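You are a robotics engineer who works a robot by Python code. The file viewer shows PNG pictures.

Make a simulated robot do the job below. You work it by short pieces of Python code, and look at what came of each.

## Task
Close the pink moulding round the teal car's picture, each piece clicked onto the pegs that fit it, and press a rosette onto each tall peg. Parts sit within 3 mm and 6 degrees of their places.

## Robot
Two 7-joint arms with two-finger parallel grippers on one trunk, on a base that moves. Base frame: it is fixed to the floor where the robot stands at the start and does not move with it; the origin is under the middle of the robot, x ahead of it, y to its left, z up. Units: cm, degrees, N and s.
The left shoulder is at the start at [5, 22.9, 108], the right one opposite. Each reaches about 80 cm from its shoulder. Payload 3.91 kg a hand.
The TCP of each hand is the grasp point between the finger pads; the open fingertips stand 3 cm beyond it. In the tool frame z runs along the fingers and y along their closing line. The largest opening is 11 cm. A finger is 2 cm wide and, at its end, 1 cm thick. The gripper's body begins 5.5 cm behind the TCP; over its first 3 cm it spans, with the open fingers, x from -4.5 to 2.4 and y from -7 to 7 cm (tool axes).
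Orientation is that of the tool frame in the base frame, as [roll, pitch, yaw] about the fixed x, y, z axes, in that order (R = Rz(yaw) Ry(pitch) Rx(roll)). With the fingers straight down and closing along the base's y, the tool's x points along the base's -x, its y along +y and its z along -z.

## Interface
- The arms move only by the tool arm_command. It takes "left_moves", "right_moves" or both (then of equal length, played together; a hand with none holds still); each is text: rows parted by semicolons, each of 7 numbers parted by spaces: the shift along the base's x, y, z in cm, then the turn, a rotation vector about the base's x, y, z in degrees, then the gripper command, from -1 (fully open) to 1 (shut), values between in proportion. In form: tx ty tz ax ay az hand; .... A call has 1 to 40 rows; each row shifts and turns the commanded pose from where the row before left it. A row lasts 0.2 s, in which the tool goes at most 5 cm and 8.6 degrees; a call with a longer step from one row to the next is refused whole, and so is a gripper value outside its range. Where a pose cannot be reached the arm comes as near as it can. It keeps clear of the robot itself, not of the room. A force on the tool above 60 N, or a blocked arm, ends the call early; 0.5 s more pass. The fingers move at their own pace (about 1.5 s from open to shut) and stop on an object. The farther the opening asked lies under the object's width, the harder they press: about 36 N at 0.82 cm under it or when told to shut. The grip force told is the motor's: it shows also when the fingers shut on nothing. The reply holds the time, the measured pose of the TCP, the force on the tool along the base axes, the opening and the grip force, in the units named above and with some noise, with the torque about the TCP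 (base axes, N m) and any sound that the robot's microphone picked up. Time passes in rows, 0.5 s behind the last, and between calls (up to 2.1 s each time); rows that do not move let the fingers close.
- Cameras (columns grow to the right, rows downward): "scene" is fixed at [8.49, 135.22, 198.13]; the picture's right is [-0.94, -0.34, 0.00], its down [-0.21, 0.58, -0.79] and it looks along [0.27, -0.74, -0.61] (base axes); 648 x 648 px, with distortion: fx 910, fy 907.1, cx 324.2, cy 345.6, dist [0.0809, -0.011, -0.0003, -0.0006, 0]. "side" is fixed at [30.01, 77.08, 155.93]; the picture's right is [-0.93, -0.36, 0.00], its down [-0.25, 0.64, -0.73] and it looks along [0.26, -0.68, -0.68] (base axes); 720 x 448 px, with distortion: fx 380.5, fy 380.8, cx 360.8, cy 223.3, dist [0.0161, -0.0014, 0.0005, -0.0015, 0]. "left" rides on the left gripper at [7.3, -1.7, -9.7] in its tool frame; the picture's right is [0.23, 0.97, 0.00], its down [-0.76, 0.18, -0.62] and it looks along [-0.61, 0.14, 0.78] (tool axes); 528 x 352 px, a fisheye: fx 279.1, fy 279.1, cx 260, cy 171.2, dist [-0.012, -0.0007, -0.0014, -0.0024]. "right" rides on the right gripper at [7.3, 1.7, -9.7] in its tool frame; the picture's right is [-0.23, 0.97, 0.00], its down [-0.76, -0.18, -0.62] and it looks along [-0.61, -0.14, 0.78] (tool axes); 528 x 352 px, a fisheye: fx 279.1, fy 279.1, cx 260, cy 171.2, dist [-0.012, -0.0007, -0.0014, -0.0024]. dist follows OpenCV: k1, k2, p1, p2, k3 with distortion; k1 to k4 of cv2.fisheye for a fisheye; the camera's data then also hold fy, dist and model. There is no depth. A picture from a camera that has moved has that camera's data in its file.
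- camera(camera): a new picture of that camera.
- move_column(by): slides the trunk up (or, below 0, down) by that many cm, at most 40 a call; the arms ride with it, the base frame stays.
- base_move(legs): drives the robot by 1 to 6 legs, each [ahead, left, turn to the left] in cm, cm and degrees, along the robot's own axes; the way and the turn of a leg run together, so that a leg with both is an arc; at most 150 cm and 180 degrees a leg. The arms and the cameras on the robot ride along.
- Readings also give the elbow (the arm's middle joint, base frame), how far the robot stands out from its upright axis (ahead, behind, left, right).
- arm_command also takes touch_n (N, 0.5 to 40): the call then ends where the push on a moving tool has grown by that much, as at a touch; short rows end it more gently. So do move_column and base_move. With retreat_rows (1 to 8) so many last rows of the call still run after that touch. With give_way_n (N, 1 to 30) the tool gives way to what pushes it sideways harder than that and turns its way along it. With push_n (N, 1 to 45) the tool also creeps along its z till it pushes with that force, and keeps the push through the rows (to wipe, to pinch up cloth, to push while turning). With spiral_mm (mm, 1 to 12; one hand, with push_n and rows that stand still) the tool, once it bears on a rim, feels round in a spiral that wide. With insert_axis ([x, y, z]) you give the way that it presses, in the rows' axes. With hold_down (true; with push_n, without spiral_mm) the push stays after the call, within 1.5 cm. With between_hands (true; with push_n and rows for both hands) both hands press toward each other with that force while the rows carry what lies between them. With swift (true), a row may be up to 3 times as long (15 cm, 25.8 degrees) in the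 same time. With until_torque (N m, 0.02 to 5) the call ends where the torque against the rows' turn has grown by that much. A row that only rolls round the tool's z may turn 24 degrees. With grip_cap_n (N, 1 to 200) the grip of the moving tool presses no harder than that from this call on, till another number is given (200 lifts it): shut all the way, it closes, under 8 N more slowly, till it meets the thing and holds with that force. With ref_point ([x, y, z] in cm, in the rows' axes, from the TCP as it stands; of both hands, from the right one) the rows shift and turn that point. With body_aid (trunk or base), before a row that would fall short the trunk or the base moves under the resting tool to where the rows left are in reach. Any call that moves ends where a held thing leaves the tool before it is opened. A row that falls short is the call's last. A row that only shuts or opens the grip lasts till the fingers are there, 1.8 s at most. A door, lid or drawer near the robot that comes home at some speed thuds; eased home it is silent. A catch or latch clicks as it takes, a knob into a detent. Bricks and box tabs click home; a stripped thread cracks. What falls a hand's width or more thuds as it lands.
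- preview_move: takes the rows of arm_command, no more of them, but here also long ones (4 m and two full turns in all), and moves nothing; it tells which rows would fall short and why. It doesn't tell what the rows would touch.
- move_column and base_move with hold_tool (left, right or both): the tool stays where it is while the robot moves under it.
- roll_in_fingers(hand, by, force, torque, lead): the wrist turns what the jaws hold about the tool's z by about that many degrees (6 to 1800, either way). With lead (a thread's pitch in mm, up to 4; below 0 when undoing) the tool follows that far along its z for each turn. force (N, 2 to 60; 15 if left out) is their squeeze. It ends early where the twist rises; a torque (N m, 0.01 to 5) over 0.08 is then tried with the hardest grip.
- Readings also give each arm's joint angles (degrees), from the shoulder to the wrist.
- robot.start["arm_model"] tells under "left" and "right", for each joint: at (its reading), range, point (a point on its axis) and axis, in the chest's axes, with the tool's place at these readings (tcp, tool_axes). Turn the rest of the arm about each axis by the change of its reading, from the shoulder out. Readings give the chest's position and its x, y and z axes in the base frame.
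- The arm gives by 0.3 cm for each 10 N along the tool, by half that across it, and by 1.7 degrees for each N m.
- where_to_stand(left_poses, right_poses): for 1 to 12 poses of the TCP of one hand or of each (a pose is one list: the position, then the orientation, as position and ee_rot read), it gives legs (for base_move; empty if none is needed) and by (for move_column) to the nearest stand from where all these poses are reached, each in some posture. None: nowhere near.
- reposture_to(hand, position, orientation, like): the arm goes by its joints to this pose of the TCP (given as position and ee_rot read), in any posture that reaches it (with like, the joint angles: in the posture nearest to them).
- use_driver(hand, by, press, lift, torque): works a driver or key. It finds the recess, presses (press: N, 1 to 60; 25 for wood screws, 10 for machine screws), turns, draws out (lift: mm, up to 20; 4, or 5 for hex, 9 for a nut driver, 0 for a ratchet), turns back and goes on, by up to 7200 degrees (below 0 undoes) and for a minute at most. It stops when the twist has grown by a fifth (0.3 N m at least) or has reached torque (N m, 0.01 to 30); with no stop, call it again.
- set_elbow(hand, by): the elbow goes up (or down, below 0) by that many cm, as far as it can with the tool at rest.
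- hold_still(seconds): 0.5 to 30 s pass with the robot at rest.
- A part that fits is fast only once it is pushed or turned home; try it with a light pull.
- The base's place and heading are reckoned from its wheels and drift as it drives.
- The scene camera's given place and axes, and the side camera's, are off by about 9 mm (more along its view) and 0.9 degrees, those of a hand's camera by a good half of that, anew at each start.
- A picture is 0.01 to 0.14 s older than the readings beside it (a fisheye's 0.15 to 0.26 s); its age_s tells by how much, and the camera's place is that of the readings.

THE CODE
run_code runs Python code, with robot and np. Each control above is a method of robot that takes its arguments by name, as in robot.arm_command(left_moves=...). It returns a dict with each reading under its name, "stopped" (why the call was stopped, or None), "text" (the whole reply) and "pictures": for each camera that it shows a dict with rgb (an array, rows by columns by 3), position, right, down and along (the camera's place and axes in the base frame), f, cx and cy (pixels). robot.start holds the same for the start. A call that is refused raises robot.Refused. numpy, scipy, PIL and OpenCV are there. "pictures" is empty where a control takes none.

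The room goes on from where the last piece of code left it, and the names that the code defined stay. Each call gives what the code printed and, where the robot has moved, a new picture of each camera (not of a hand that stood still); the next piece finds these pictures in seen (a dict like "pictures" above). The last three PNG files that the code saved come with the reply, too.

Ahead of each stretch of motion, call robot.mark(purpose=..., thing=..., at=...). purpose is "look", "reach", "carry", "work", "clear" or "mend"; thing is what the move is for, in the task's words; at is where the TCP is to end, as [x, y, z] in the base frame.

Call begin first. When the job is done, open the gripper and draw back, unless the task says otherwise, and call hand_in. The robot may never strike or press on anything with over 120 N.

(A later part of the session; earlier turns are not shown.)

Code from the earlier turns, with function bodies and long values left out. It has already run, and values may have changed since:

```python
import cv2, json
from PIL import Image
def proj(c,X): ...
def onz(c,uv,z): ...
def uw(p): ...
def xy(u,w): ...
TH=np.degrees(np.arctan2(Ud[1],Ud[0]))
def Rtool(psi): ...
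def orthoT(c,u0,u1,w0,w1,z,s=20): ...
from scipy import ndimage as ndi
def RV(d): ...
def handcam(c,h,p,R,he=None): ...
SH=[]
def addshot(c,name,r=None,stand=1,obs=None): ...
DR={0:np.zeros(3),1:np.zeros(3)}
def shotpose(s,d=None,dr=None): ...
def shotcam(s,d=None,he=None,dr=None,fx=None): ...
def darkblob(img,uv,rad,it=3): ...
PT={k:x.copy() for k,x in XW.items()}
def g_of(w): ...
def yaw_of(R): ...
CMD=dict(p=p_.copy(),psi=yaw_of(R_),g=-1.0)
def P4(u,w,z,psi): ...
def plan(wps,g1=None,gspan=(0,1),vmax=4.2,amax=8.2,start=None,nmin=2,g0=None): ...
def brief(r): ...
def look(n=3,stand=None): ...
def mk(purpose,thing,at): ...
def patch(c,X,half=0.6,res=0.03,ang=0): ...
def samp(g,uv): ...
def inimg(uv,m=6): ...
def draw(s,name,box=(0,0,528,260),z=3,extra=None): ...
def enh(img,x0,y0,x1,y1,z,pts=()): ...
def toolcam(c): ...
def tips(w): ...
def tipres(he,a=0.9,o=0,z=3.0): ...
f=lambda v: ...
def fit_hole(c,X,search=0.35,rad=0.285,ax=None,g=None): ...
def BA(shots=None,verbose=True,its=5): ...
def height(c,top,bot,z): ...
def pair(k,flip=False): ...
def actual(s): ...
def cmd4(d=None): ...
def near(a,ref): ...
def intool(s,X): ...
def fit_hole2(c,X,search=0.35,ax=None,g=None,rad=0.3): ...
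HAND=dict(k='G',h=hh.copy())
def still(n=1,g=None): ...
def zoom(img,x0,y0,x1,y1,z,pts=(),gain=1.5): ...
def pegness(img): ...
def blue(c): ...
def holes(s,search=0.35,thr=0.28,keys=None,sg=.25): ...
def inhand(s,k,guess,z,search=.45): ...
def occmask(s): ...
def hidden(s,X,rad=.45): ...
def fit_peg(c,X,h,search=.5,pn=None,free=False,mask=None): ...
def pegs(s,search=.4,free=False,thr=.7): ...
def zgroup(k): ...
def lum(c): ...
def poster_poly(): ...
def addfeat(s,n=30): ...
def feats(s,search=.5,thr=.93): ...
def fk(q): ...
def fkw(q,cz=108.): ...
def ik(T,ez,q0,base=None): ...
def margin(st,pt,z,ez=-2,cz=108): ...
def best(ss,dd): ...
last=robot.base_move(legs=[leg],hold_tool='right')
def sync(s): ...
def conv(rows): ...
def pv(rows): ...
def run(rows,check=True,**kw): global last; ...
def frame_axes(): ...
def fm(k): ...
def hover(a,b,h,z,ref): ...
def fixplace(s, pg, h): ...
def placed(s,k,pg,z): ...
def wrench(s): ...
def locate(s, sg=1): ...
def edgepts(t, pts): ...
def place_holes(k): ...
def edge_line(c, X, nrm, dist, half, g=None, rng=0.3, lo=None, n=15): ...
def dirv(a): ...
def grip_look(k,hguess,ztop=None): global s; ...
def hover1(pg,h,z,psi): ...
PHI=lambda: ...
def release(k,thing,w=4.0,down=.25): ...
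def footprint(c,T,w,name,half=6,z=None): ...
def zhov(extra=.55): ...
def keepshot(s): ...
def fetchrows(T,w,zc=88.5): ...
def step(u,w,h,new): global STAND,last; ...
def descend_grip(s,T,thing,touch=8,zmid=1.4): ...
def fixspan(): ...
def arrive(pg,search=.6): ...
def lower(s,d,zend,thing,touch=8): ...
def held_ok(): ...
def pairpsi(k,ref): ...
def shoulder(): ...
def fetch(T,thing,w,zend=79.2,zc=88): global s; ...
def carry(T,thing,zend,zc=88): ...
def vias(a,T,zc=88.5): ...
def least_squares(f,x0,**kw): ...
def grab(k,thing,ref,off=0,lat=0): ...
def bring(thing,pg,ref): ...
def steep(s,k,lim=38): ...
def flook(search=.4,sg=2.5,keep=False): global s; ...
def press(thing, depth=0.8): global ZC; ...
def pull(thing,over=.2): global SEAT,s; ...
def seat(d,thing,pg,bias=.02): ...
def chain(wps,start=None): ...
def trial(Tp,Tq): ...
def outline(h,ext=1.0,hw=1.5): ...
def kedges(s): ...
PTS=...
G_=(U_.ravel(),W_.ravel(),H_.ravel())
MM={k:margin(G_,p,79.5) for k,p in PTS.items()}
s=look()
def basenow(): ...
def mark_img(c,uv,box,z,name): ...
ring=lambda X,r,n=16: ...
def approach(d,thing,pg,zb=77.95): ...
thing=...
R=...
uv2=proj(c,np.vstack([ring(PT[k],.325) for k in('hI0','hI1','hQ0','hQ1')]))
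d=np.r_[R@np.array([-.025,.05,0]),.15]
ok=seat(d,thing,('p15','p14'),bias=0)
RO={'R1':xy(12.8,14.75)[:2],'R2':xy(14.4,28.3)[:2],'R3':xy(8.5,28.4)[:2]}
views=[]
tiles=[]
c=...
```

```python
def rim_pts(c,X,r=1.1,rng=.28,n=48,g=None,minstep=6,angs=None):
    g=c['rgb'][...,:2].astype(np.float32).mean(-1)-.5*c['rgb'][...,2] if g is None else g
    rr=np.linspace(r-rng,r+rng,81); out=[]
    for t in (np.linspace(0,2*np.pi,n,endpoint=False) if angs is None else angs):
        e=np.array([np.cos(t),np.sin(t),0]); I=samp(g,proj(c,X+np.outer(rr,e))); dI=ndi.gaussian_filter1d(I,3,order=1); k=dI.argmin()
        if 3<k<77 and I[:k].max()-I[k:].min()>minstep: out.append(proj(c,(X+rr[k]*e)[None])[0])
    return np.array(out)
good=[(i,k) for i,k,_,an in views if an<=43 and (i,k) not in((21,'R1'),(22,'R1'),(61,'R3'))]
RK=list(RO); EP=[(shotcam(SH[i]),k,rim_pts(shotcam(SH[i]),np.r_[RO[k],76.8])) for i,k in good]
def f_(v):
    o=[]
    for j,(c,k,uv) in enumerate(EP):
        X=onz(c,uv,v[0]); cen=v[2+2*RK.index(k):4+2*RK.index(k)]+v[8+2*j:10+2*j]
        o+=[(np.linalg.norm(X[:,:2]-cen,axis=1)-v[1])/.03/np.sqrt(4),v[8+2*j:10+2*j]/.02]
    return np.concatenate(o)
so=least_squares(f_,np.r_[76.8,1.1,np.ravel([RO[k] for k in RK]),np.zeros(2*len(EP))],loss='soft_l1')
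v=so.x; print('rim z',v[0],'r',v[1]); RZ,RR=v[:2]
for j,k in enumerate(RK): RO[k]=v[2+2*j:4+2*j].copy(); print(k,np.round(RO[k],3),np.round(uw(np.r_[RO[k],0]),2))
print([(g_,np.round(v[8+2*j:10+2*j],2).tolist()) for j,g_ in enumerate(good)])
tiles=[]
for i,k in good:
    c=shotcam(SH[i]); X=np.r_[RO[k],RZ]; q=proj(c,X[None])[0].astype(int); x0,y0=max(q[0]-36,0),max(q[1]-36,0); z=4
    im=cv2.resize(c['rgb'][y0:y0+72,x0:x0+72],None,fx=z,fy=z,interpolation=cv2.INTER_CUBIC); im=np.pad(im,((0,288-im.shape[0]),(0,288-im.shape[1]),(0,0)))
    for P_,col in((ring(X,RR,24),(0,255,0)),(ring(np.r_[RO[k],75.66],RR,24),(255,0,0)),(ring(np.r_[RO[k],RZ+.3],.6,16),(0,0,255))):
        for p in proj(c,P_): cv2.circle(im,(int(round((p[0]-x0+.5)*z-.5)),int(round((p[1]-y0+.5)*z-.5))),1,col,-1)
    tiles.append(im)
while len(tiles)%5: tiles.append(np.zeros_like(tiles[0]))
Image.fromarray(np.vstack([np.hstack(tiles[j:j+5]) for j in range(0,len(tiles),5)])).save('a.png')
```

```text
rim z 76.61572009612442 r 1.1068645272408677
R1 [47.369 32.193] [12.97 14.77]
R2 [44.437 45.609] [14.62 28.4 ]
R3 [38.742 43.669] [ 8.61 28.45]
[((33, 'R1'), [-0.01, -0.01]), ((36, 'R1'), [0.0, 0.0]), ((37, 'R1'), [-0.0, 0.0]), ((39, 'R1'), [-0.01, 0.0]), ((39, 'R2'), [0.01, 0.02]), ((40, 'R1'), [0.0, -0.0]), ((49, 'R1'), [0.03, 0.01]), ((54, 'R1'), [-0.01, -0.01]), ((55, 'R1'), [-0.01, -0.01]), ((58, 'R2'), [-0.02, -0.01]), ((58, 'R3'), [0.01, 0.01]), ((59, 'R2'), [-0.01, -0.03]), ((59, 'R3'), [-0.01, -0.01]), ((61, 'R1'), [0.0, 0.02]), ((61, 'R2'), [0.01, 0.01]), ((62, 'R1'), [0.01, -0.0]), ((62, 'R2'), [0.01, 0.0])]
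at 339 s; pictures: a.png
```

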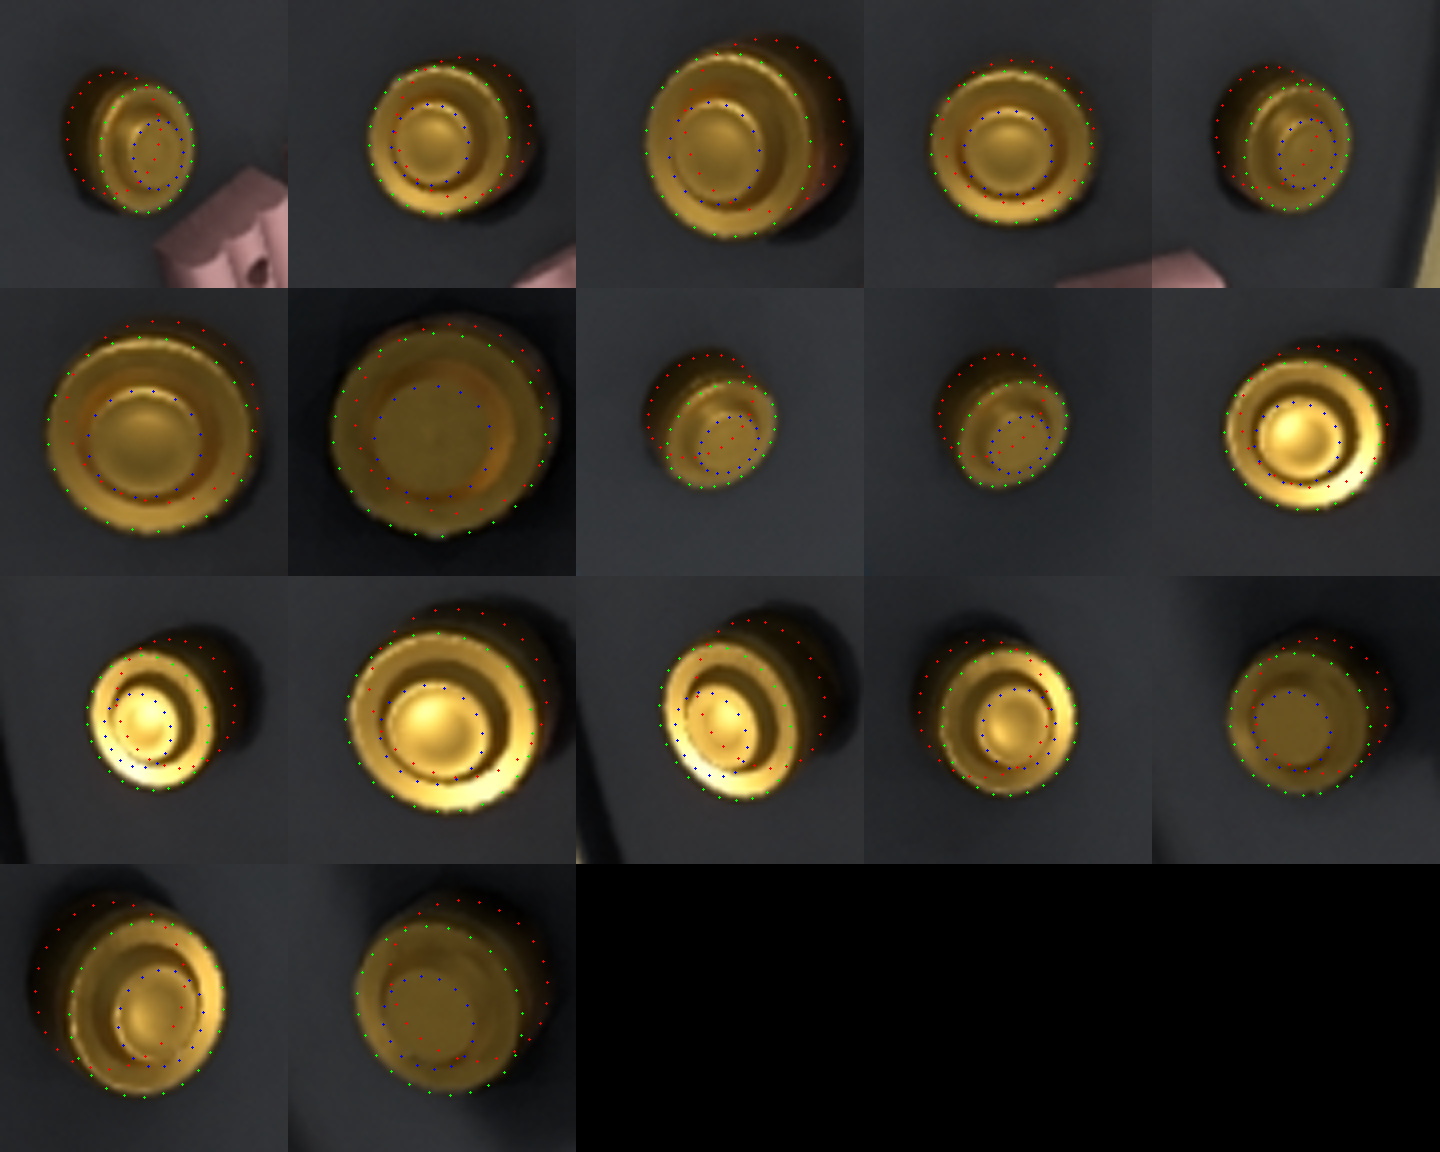

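```python
footprint(shotcam(SH[58]),np.r_[RO['R3'],79,-175+TH],3.3,'a.png',half=6,z=76.05)
footprint(shotcam(SH[58]),np.r_[RO['R2'],79,-160+TH],3.3,'b.png',half=6,z=76.05)
```

```text
at 339 s; pictures: a.png, b.png
```

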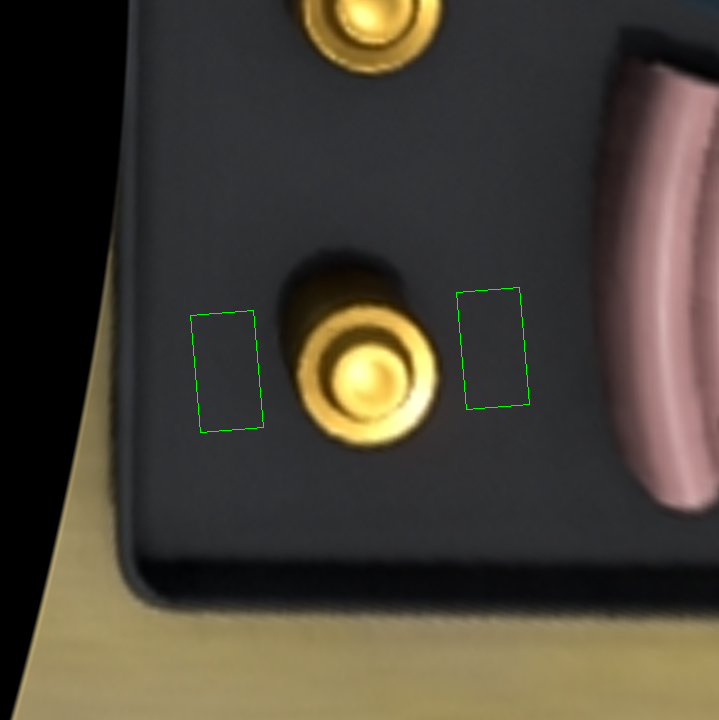

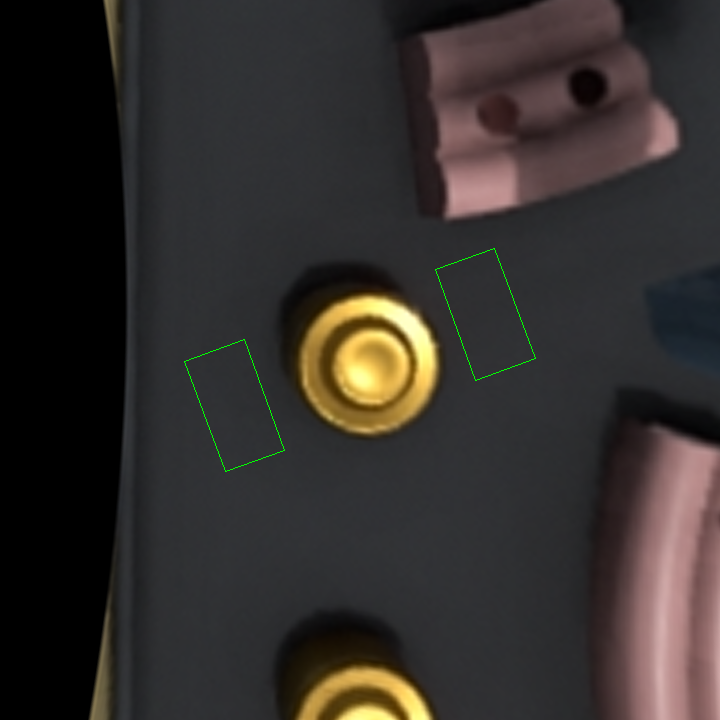

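```python
import types
EP=[max(DR)]; print(EP)
mine={'RR','RZ','RO','RK','MM','PTS','G_','H_','U_','W_','P_','good','views','tiles','v','X','so','R','z','q','p','o','c','Xs','uv','col','im','x0','y0','st','ks','chain','trial','ring'}
def gl(co):
    import dis
    o={i.argval for i in dis.get_instructions(co) if i.opname=='LOAD_GLOBAL'}
    for k in co.co_consts:
        if isinstance(k,types.CodeType): o|=gl(k)
    return o
for n,fn in list(globals().items()):
    if isinstance(fn,types.FunctionType) and fn.__globals__ is globals():
        x=gl(fn.__code__)&mine
        if x: print(n,x)
def rimfit(c,X,angs=None,r=1.11,free=False):
    X=np.array(X,float)
    for it in range(2):
        uv=rim_pts(c,X,r,.4 if it==0 else .2,angs=angs); P=onz(c,uv,X[2])[:,:2]
        so=least_squares(lambda v:np.linalg.norm(P-v[:2],axis=1)-(v[2] if free else r),np.r_[X[:2],r] if free else X[:2],loss='soft_l1',f_scale=.03); X[:2]=so.x[:2]
    print('rim',len(P),'points, rms %.3f'%np.std(so.fun),np.round(so.x,3)); return X
def fetchR(k,psi,thing,w=3.4):
    global s
    T=np.r_[RO[k],82.0,psi]; a=cmd4(); v=vias(a,T,88)
    rows=plan([a+[0,0,3.5,0]]+v+[T+[0,0,1.5,0],T],g_of(w),gspan=(.3,.8)); mk('reach',thing,np.r_[T[:2],78.9]); print(len(rows),'rows',np.round(uw(np.array(v))).tolist())
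    run(rows+still(2,g_of(w))); s=look(); SH.pop(); sync(s); c=shotcam(s)
    X=rimfit(c,np.r_[RO[k],RZ]); print('against the map',np.round(X[:2]-RO[k],2)); mark_img(s['c'],proj(c,ring(X,RR,24)),(170,50,370,200),5,'b.png'); return X
Tp=np.r_[RO['R3'],82.,-178+TH]; Tq=hover1('p24',np.array([[0,0,3.24]]),82.4,PHI()-180); t=trial(Tp,Tq); print(t)
if t=='every row is in reach':
    release('O',thing,3.8,.2)
    thing='rosette for the left corner'
    XR=fetchR('R3',-178+TH,thing)
```

```text
[114]
trial {'chain'}
f_ {'RK'}
every row is in reach
time_s 339.4 | position [86.44, -34.79, 79.89] | ee_rot [-180.0, 0.2, 3.4] | ft_force [0.1, -0.4, -0.3] | wrist_torque [0.01, -0.01, 0.03] | grip_width 3.77 | finger_force 0.1 | joint angles [70.4, 103.4, -102.7, 56.1, -67.2, 66.9, -10.5] | elbow [59.07, -29.66, 110.02]
   > right joints allow a turn about the tool's z of: [180.0, -160.0]
   > stops so far: 1
   chest [20.97, 8.17, 108.73]
27 rows [[24.0, -43.0], [26.0, -21.0], [20.0, -1.0]]
time_s 345.3 | position [38.35, 43.65, 81.85] | ee_rot [179.9, 0.1, 21.6] | ft_force [-0.3, 0.0, 0.7] | wrist_torque [-0.03, -0.02, -0.01] | grip_width 3.42 | finger_force 0.0 | joint angles [74.3, -6.7, -86.4, 82.2, -106.2, 93.2, 111.8] | elbow [57.4, 20.55, 99.69]
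   > right_mean force: [0.0, 0.43, -0.39]
   > right joints allow a turn about the tool's z of: [60.0, -280.0]
   > stops so far: 1
rim 48 points, rms 0.008 [38.809 43.687]
against the map [0.07 0.02]
at 345 s; pictures: scene, right, side, b.png
```

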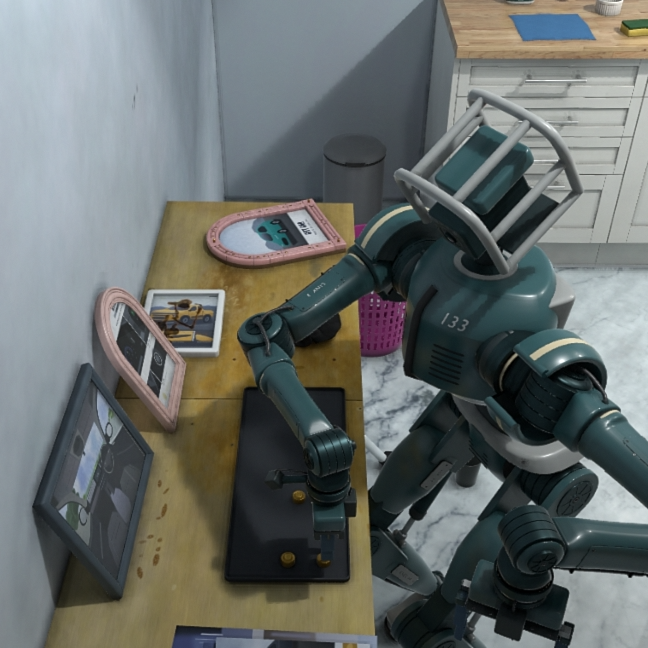

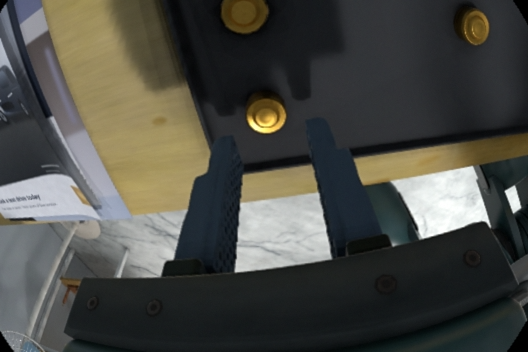

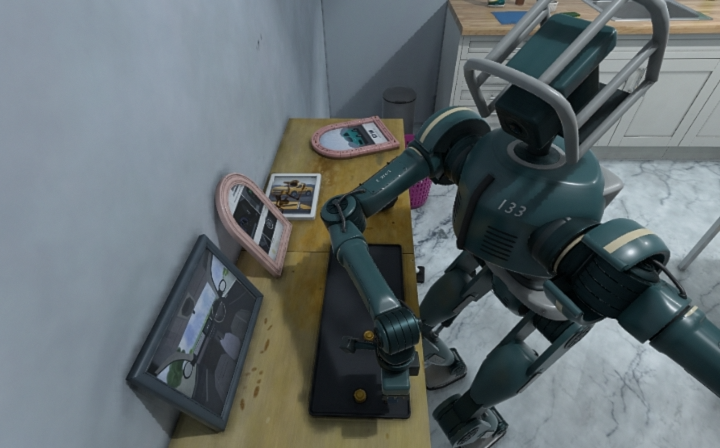

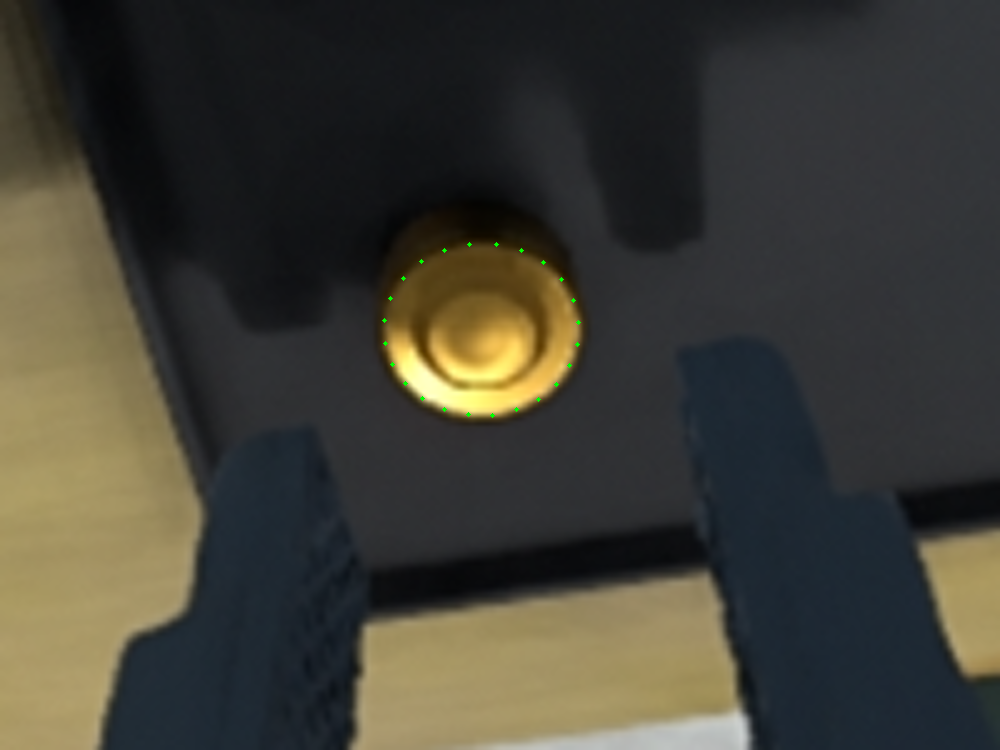

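```python
ANG=np.radians(np.r_[np.linspace(-60,60,21),np.linspace(120,240,21)])
def grabR(k,X,thing):
    global s
    descend_grip(s,np.r_[X[:2],78.9,CMD['psi']],thing); s=look(); SH.pop(); sync(s)
    zt=actual(s)[2]-RZ; c=toolcam(s['c']); Y=rimfit(c,[0,0,zt],ANG); rimfit(c,Y,ANG,free=True)
    s['held']=([(a,b) for a in(-1.3,1.3) for b in(-1.3,1.3)],(zt-.4,zt+1.))
    HAND.clear(); HAND.update(k=k,h=np.array([[Y[0],Y[1],zt+.96]]),s=s,zt=zt); print(HAND['h'],last['right_grip_width'])
    mark_img(s['c'],proj(c,np.vstack([ring(Y,RR,24),ring(Y+[0,0,.96],RR,24),ring(Y-[0,0,.3],.6,12)])),(220,100,330,200),9,'b.png')
grabR('R3',XR,thing)
```

```text
time_s 347.6 | position [38.64, 44.13, 78.79] | ee_rot [179.9, 0.1, 21.6] | ft_force [-1.0, 0.0, 1.3] | wrist_torque [-0.01, -0.05, -0.03] | grip_width 2.27 | finger_force 35.8 | joint angles [71.8, -7.0, -88.8, 79.3, -108.3, 90.0, 110.0] | elbow [57.16, 20.34, 98.49]
   > right_mean force: [0.29, 0.2, 0.36]
   > right joints allow a turn about the tool's z of: [80.0, -280.0]
   > stops so far: 1
rim 42 points, rms 0.068 [ 0.055 -0.012]
rim 42 points, rms 0.054 [ 0.122 -0.007  1.186]
[[ 0.05469562 -0.01165661  3.15291924]] 2.27
at 348 s; pictures: scene, right, side, b.png
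```

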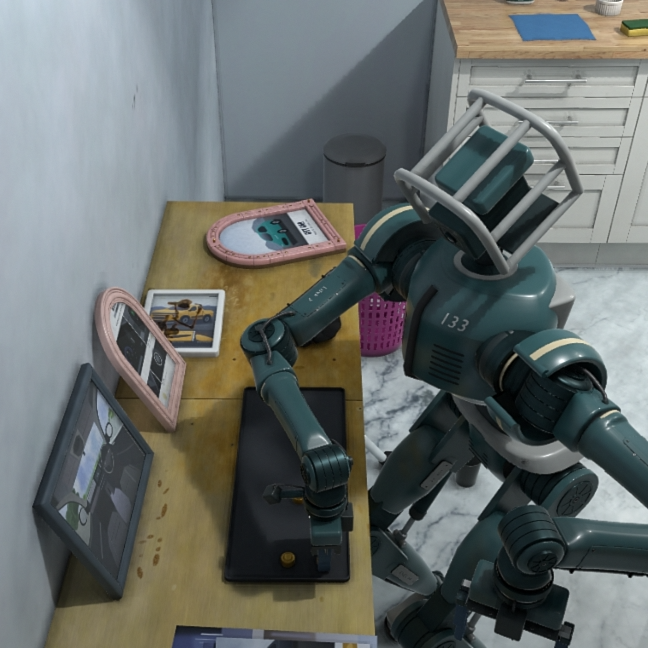

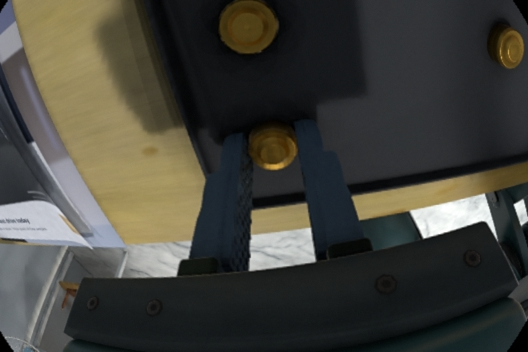

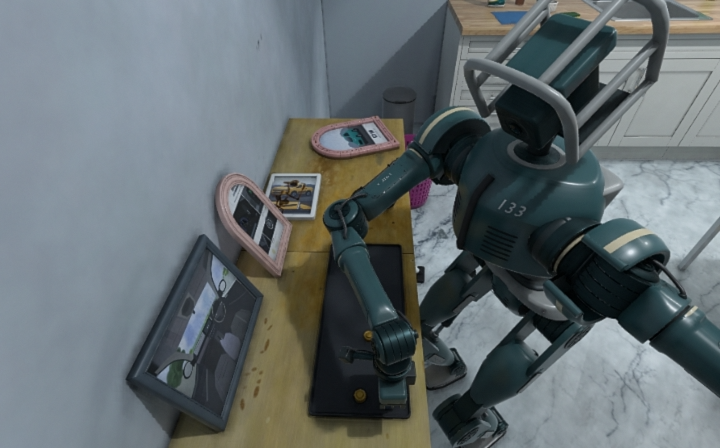

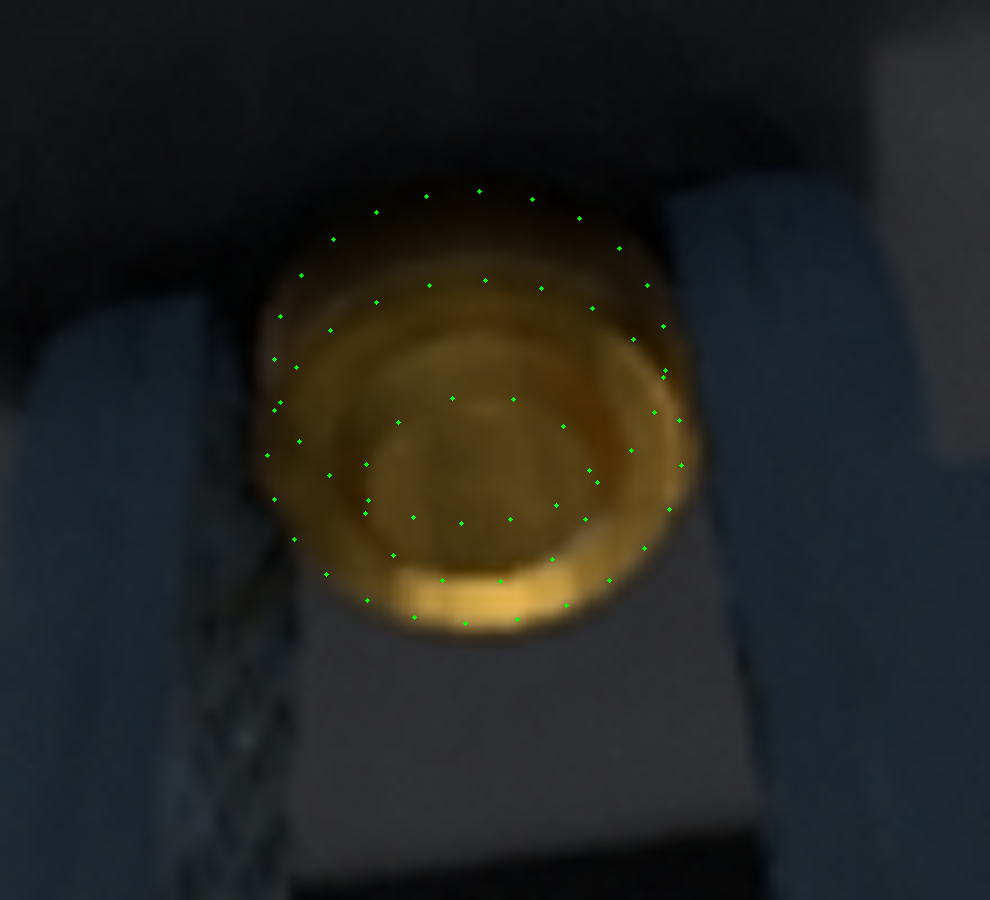

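```python
FAR=np.radians(np.linspace(125,235,23))
def refit(s):
    c=toolcam(s['c']); Y=rimfit(c,[HAND['h'][0,0],HAND['h'][0,1],HAND['zt']],FAR); return Y
Y=refit(s); HAND['h'][0,:2]=Y[0],-.005
def bringR(thing,pg,psi):
    global s
    T=hover1(pg,HAND['h'],78.5+.6+HAND['h'][0,2],psi); print(np.round(T,2)); carry(T,thing,77.72+HAND['h'][0,2]); return arriveR(pg)
def arriveR(pg,search=.9):
    flook(search); keepshot(s); BA(verbose=False); feats(s,.125,.9); BA(its=3); draw(s,'a.png')
    d=fixplace(s,(pg,),HAND['h']); print('fix',np.round(d,3),'in tool',np.round(np.r_[d[:2],0]@Rtool(actual(s)[3]),3)); viewR(pg); return d
def viewR(pg):
    c=toolcam(s['c']); Y=np.r_[HAND['h'][0,:2],HAND['zt']]; P_=np.r_[fm(pg)[:2],77.72]; a=PHI()
    cor=[P_+1.5*(i*dirv(a)+j*dirv(a+90)) for i in(-1,1) for j in(-1,1)] if pg!='p11' else []
    uv=np.vstack([proj(c,np.vstack([ring(Y,RR,24)[7:18],np.roll(ring(Y+[0,0,.96],1.19,24),5,0)[:11]]))]+([proj(shotcam(s),np.array(cor))] if cor else []))
    mark_img(s['c'],uv,(215,85,335,200),8,'b.png')
d=bringR(thing,'p24',PHI()-180)
```

```text
rim 23 points, rms 0.006 [0.029 0.003]
[  66.21  -49.34   82.25 -140.37]
30 rows [[20.0, -1.0], [26.0, -21.0], [22.0, -43.0]]
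time_s 354.1 | position [66.61, -48.97, 82.21] | ee_rot [179.5, -0.1, 40.0] | ft_force [0.8, 0.3, -0.3] | wrist_torque [-0.01, 0.0, 0.0] | grip_width 2.27 | finger_force 36.0 | joint angles [85.2, 139.1, -105.9, 71.5, -80.2, 72.8, -64.1] | elbow [41.16, -35.3, 109.38]
   > right_mean force: [0.65, 0.12, -0.3]
   > right joints allow a turn about the tool's z of: [290.0, -100.0]
   > stops so far: 1
located with 2 points, rms 0.05 d [ 0.07  0.22  0.04  0.02 -0.   -0.01]
located with 2 points, rms 0.05 d [ 0.07  0.22  0.04  0.02 -0.   -0.01]
0 poster points [] {'hH0': (0.48, [-0.0, -0.0]), 'hH1': (0.58, [0.0, -0.0])}
FR [ 72.925 -57.407   0.238]
cost 661.0 nobs 1754 right HE [ 0.18 -0.44  0.83  0.35  0.26  0.51] +- [0.02 0.02 0.08 0.03 0.03 0.05]
DR {0: [0.25, 0.19, -0.71], 1: [0.0, 0.0, 0.0], 2: [-0.03, 0.06, -0.28], 101: [-0.04, -0.11, -0.22], 3: [-0.06, -0.07, -0.12], 102: [-0.11, -0.05, -0.12], 103: [-0.05, -0.16, -0.04], 104: [-0.16, 0.06, -0.1], 105: [0.05, 0.15, -0.19], 106: [-0.24, -0.19, 0.05], 107: [0.01, 0.15, -0.22], 108: [-0.1, -0.2, 0.04], 109: [-0.04, 0.05, -0.05], 110: [-0.03, 0.02, -0.08], 111: [0.1, 0.15, -0.24], 4: [-0.15, -0.14, -0.3], 112: [-0.04, -0.06, -0.22], 113: [0.18, 0.44, -0.61], 114: [-0.06, -0.05, -0.33], 115: [-0.15, -0.02, -0.22]} Z {'hole': (76.86, 0.08), 'peg': (76.97, 0.08), 'post': (76.73, 0.08), 'tall': (77.36, 0.09), 'block': (76.93, 0.08), 'fhole': (77.73, 0.1), 'fblock': (77.68, 5.0)}
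63 right 20 rms 0.49 d [-0.   -0.    0.06  0.01 -0.04 -0.  ] [('f10', 1.1), ('f14', 1.6)]
64 right 2 rms 0.02 d [-0. -0.  0. -0.  0. -0.] []
fix [-0.116 -0.108  0.     0.   ] in tool [-0.158  0.008  0.   ]
at 354 s; pictures: scene, right, side, a.png, b.png
```

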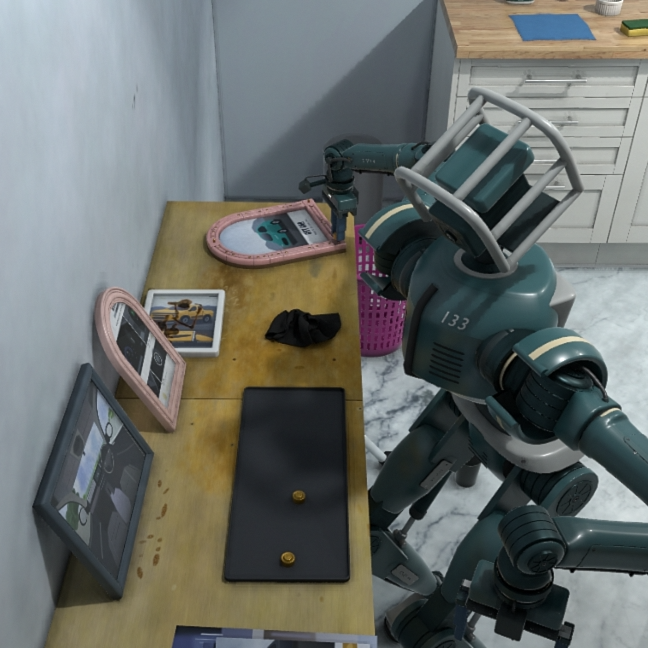

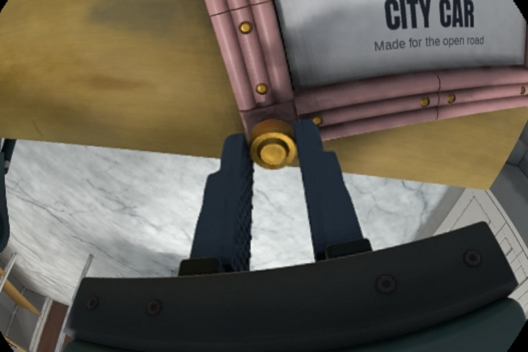

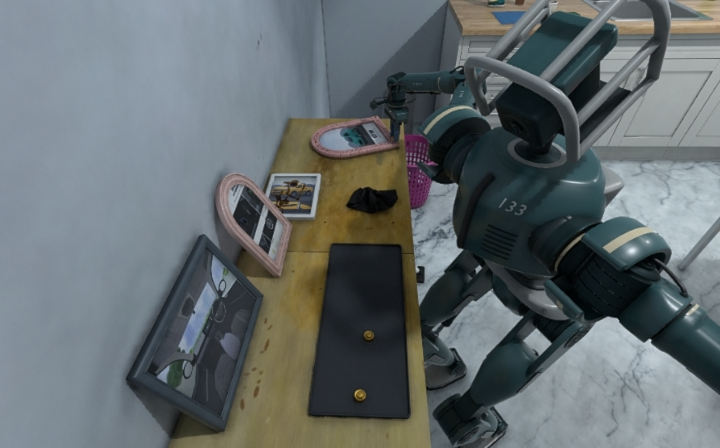

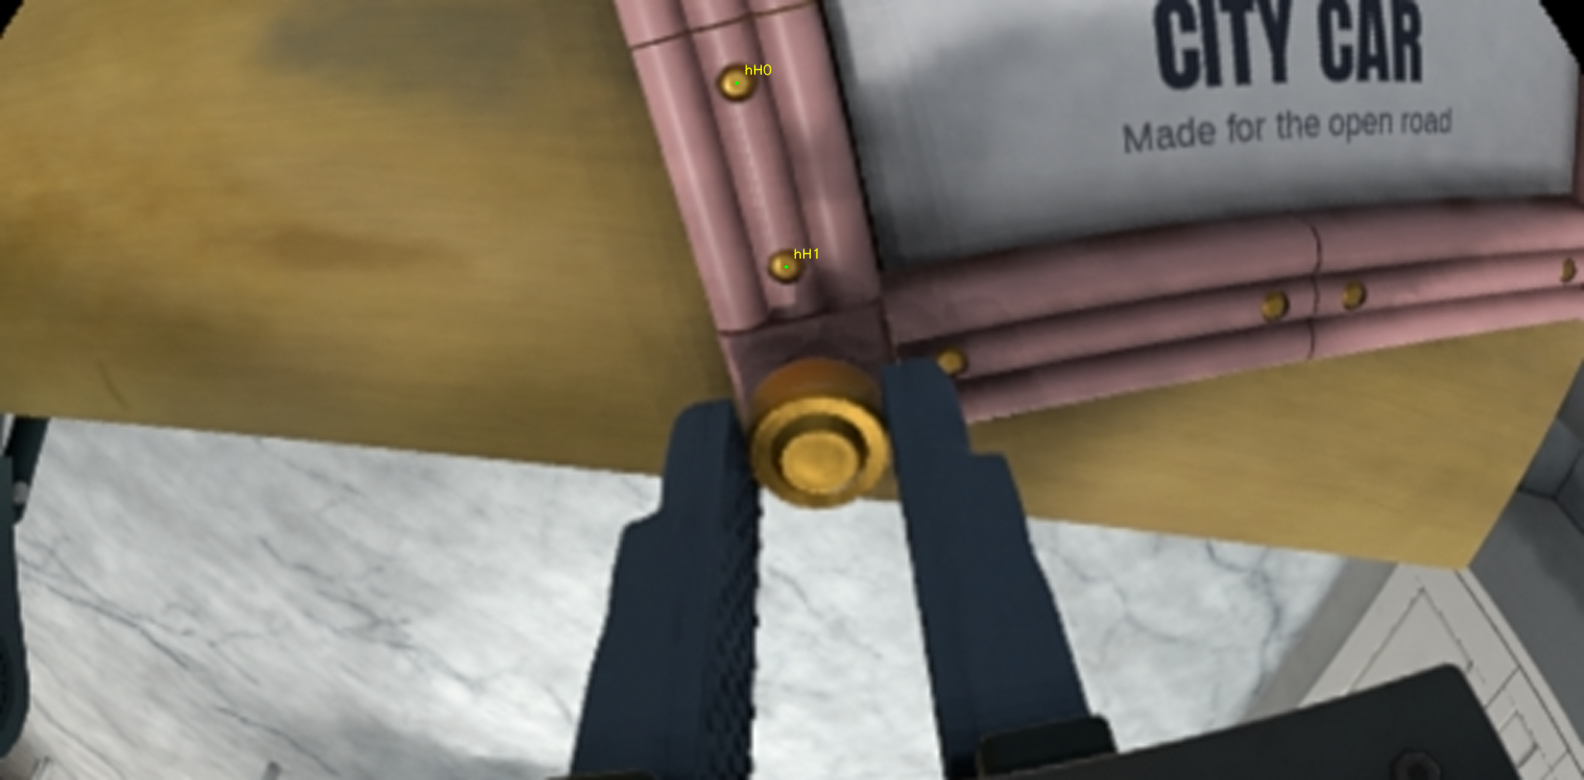

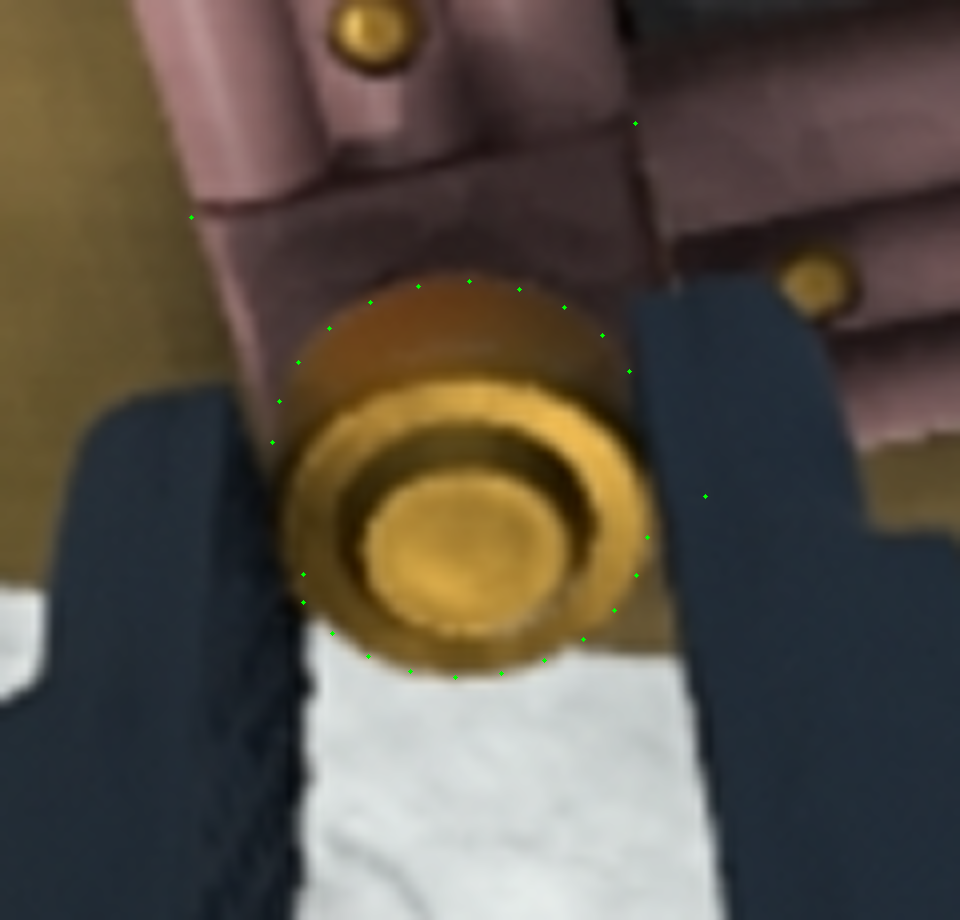

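```python
c=toolcam(s['c']); Yn=rimfit(c,np.r_[HAND['h'][0,:2],HAND['zt']],np.radians(np.linspace(-70,70,23)))
HAND['h'][0,0]=(HAND['h'][0,0]+np.clip(Yn[0],-.03,.09))/2
d=fixplace(s,('p24',),HAND['h']); print(HAND['h'],d)
ok=seat(d,thing,('p24',),bias=0); print(ok)
```

```text
rim 23 points, rms 0.010 [-0.02  -0.019]
[[ 0.00446153 -0.005       3.15291924]] [-0.09697243 -0.09173239  0.          0.        ]
time_s 355.9 | position [66.43, -49.01, 80.89] | ee_rot [179.7, -0.1, 40.0] | ft_force [0.3, -0.5, 1.2] | wrist_torque [0.05, 0.06, 0.0] | grip_width 2.27 | finger_force 36.0 | joint angles [86.4, 138.7, -107.8, 70.8, -80.5, 71.6, -64.3] | elbow [41.04, -35.23, 109.13]
   > right joints allow a turn about the tool's z of: [290.0, -100.0]
   > heard: snap
   > stops so far: 1
located with 2 points, rms 0.07 d [ 0.17  0.22  0.14  0.02 -0.01  0.05]
located with 2 points, rms 0.07 d [ 0.17  0.22  0.14  0.02 -0.01  0.05]
0 poster points [] {'hH0': (0.5, [-0.0, -0.0]), 'hH1': (0.58, [0.0, 0.0])}
lowered to 81.13 (wanted 80.95) fix [-0.022 -0.022  0.     0.   ]
time_s 357.2 | position [66.42, -49.0, 80.88] | ee_rot [179.5, 0.0, 39.9] | ft_force [-2.4, -0.6, 22.6] | wrist_torque [0.02, 0.13, 0.06] | grip_width 2.27 | finger_force 36.7 | joint angles [86.6, 138.4, -108.2, 70.3, -80.4, 71.4, -64.5] | elbow [41.07, -35.28, 108.93]
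   > right_mean force: [-2.45, 0.05, 21.8]
   > right joints allow a turn about the tool's z of: [290.0, -100.0]
   > stops so far: 1
located with 2 points, rms 0.08 d [ 0.17  0.16  0.1   0.01 -0.02  0.08]
located with 2 points, rms 0.09 d [ 0.17  0.16  0.11  0.01 -0.02  0.08]
0 poster points [] {'hH0': (0.5, [-0.0, -0.0]), 'hH1': (0.61, [-0.0, 0.0])}
F tool [ -2.2  -0.9 -22.6] contact at x,y [-0.09 -0.32]
top of the piece at 77.90
time_s 358.5 | position [66.41, -49.01, 81.13] | ee_rot [179.8, -0.1, 40.0] | ft_force [0.1, 0.1, -5.0] | wrist_torque [0.0, 0.09, 0.02] | grip_width 2.27 | finger_force 36.4 | joint angles [85.8, 138.7, -107.7, 70.9, -80.1, 71.6, -64.4] | elbow [40.92, -35.21, 109.21]
   > right_mean force: [0.26, -0.05, -5.29]
   > right joints allow a turn about the tool's z of: [290.0, -100.0]
   > stops so far: 1
located with 2 points, rms 0.07 d [ 0.17  0.1  -0.07  0.01 -0.02  0.13]
located with 2 points, rms 0.07 d [ 0.17  0.1  -0.07  0.01 -0.02  0.12]
0 poster points [] {'hH0': (0.52, [0.0, -0.0]), 'hH1': (0.61, [-0.0, 0.0])}
hand rose 0.18 by the readings, 0.00 against the board
pull -5.29
True
at 359 s; pictures: scene, right, side, b.png
```

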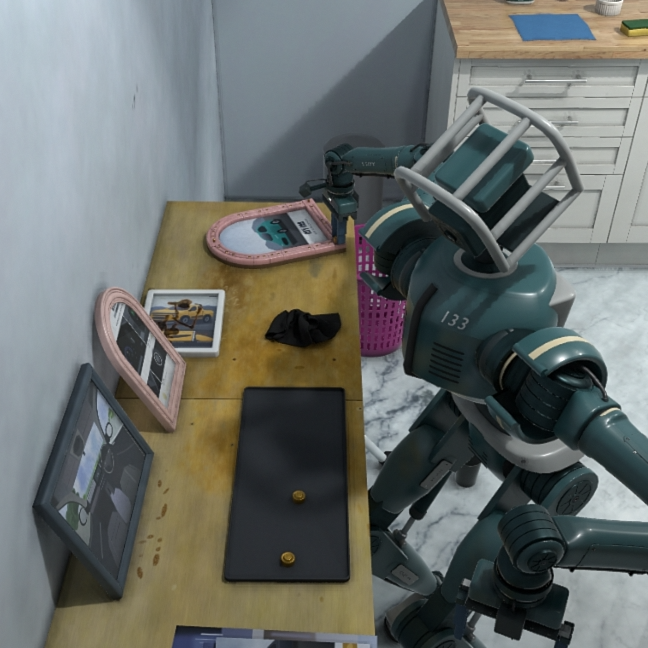

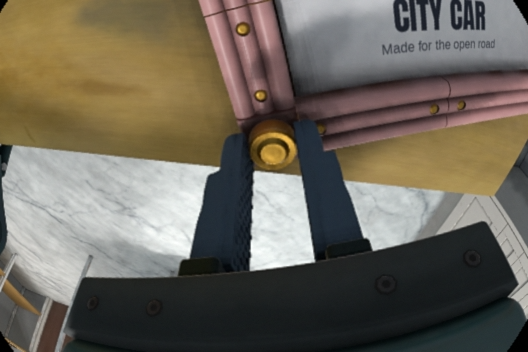

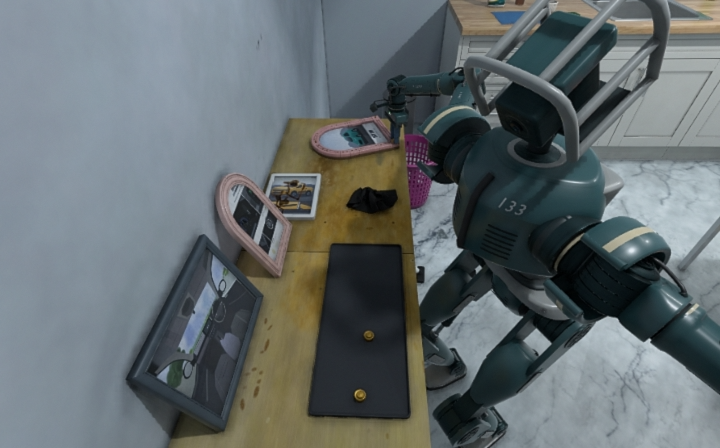

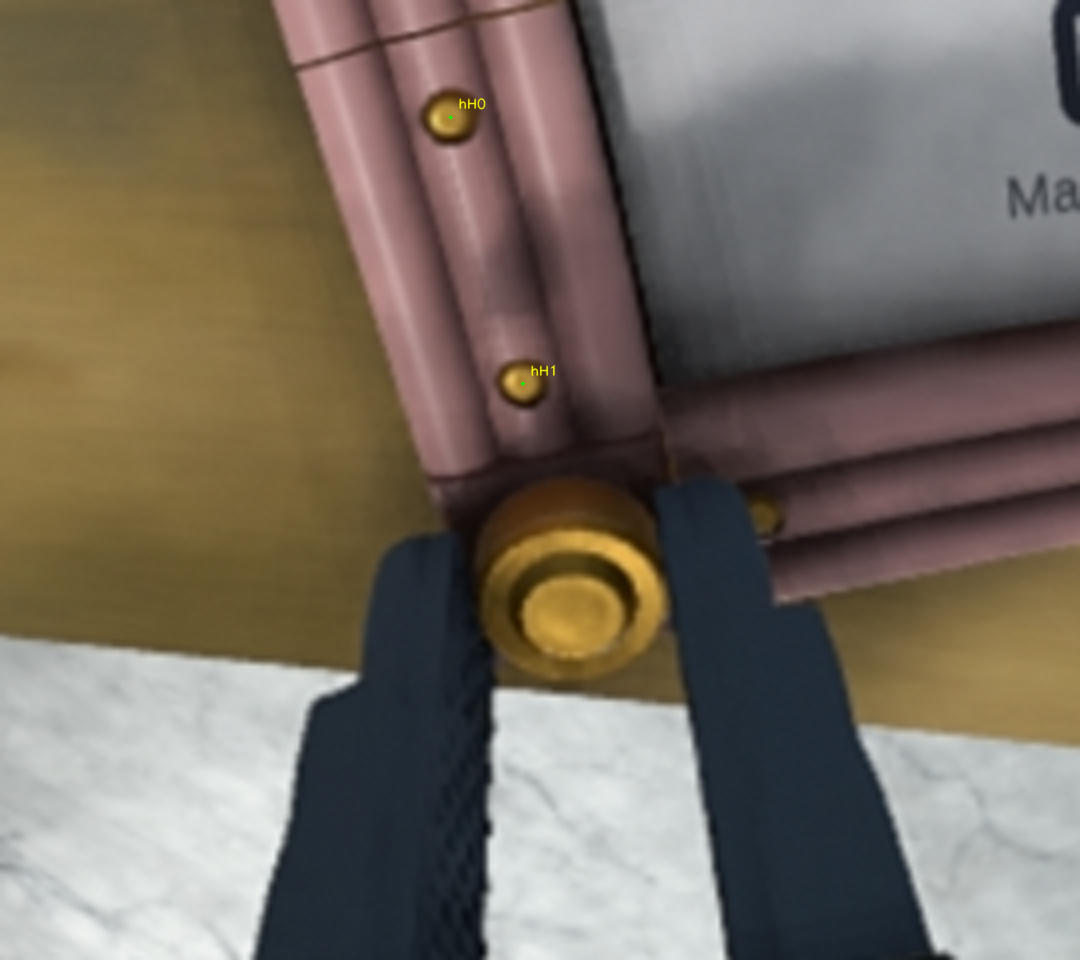

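```python
release('R3',thing,3.2,.35)
thing='rosette for the right corner'
XR=fetchR('R2',-162+TH,thing)
ks=['R1','p0','p11']; m_=np.min([MM[k] for k in ks],0); m_[(G_[1]<-19)|(G_[0]>-19)|(G_[2]>35)]=-99; i=m_.argmax(); print([float(x[i]) for x in G_],{k:round(float(MM[k][i]),1) for k in ks})
print({k:round(float(margin((-19.2,-17.3,32.5),PTS[k],80.5)),1) for k in ks})
```

```text
time_s 359.4 | position [66.34, -48.94, 80.99] | ee_rot [179.8, -0.2, 39.9] | ft_force [-0.2, 0.4, -0.2] | wrist_torque [0.04, -0.02, 0.01] | grip_width 3.21 | finger_force 0.0 | joint angles [86.1, 138.5, -108.0, 70.8, -80.0, 71.4, -64.4] | elbow [41.13, -35.24, 108.72]
   > right joints allow a turn about the tool's z of: [290.0, -100.0]
   > stops so far: 1
29 rows [[22.0, -43.0], [26.0, -21.0], [20.0, -1.0]]
time_s 365.7 | position [44.01, 45.87, 81.94] | ee_rot [180.0, -0.4, 37.3] | ft_force [0.0, -0.5, 1.1] | wrist_torque [-0.02, 0.0, 0.02] | grip_width 3.29 | finger_force 0.1 | joint angles [75.0, -3.5, -84.2, 75.7, -106.6, 92.7, 86.2] | elbow [58.99, 19.7, 100.24]
   > right_mean force: [-0.24, -0.1, 0.59]
   > right joints allow a turn about the tool's z of: [90.0, -260.0]
   > stops so far: 1
rim 48 points, rms 0.007 [44.532 45.725]
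against the map [0.09 0.12]
[-19.0, -19.0, 34.0] {'R1': 4.2, 'p0': 4.1, 'p11': 9.2}
{'R1': 4.8, 'p0': 2.9, 'p11': 8.1}
at 366 s; pictures: scene, right, side, b.png
```

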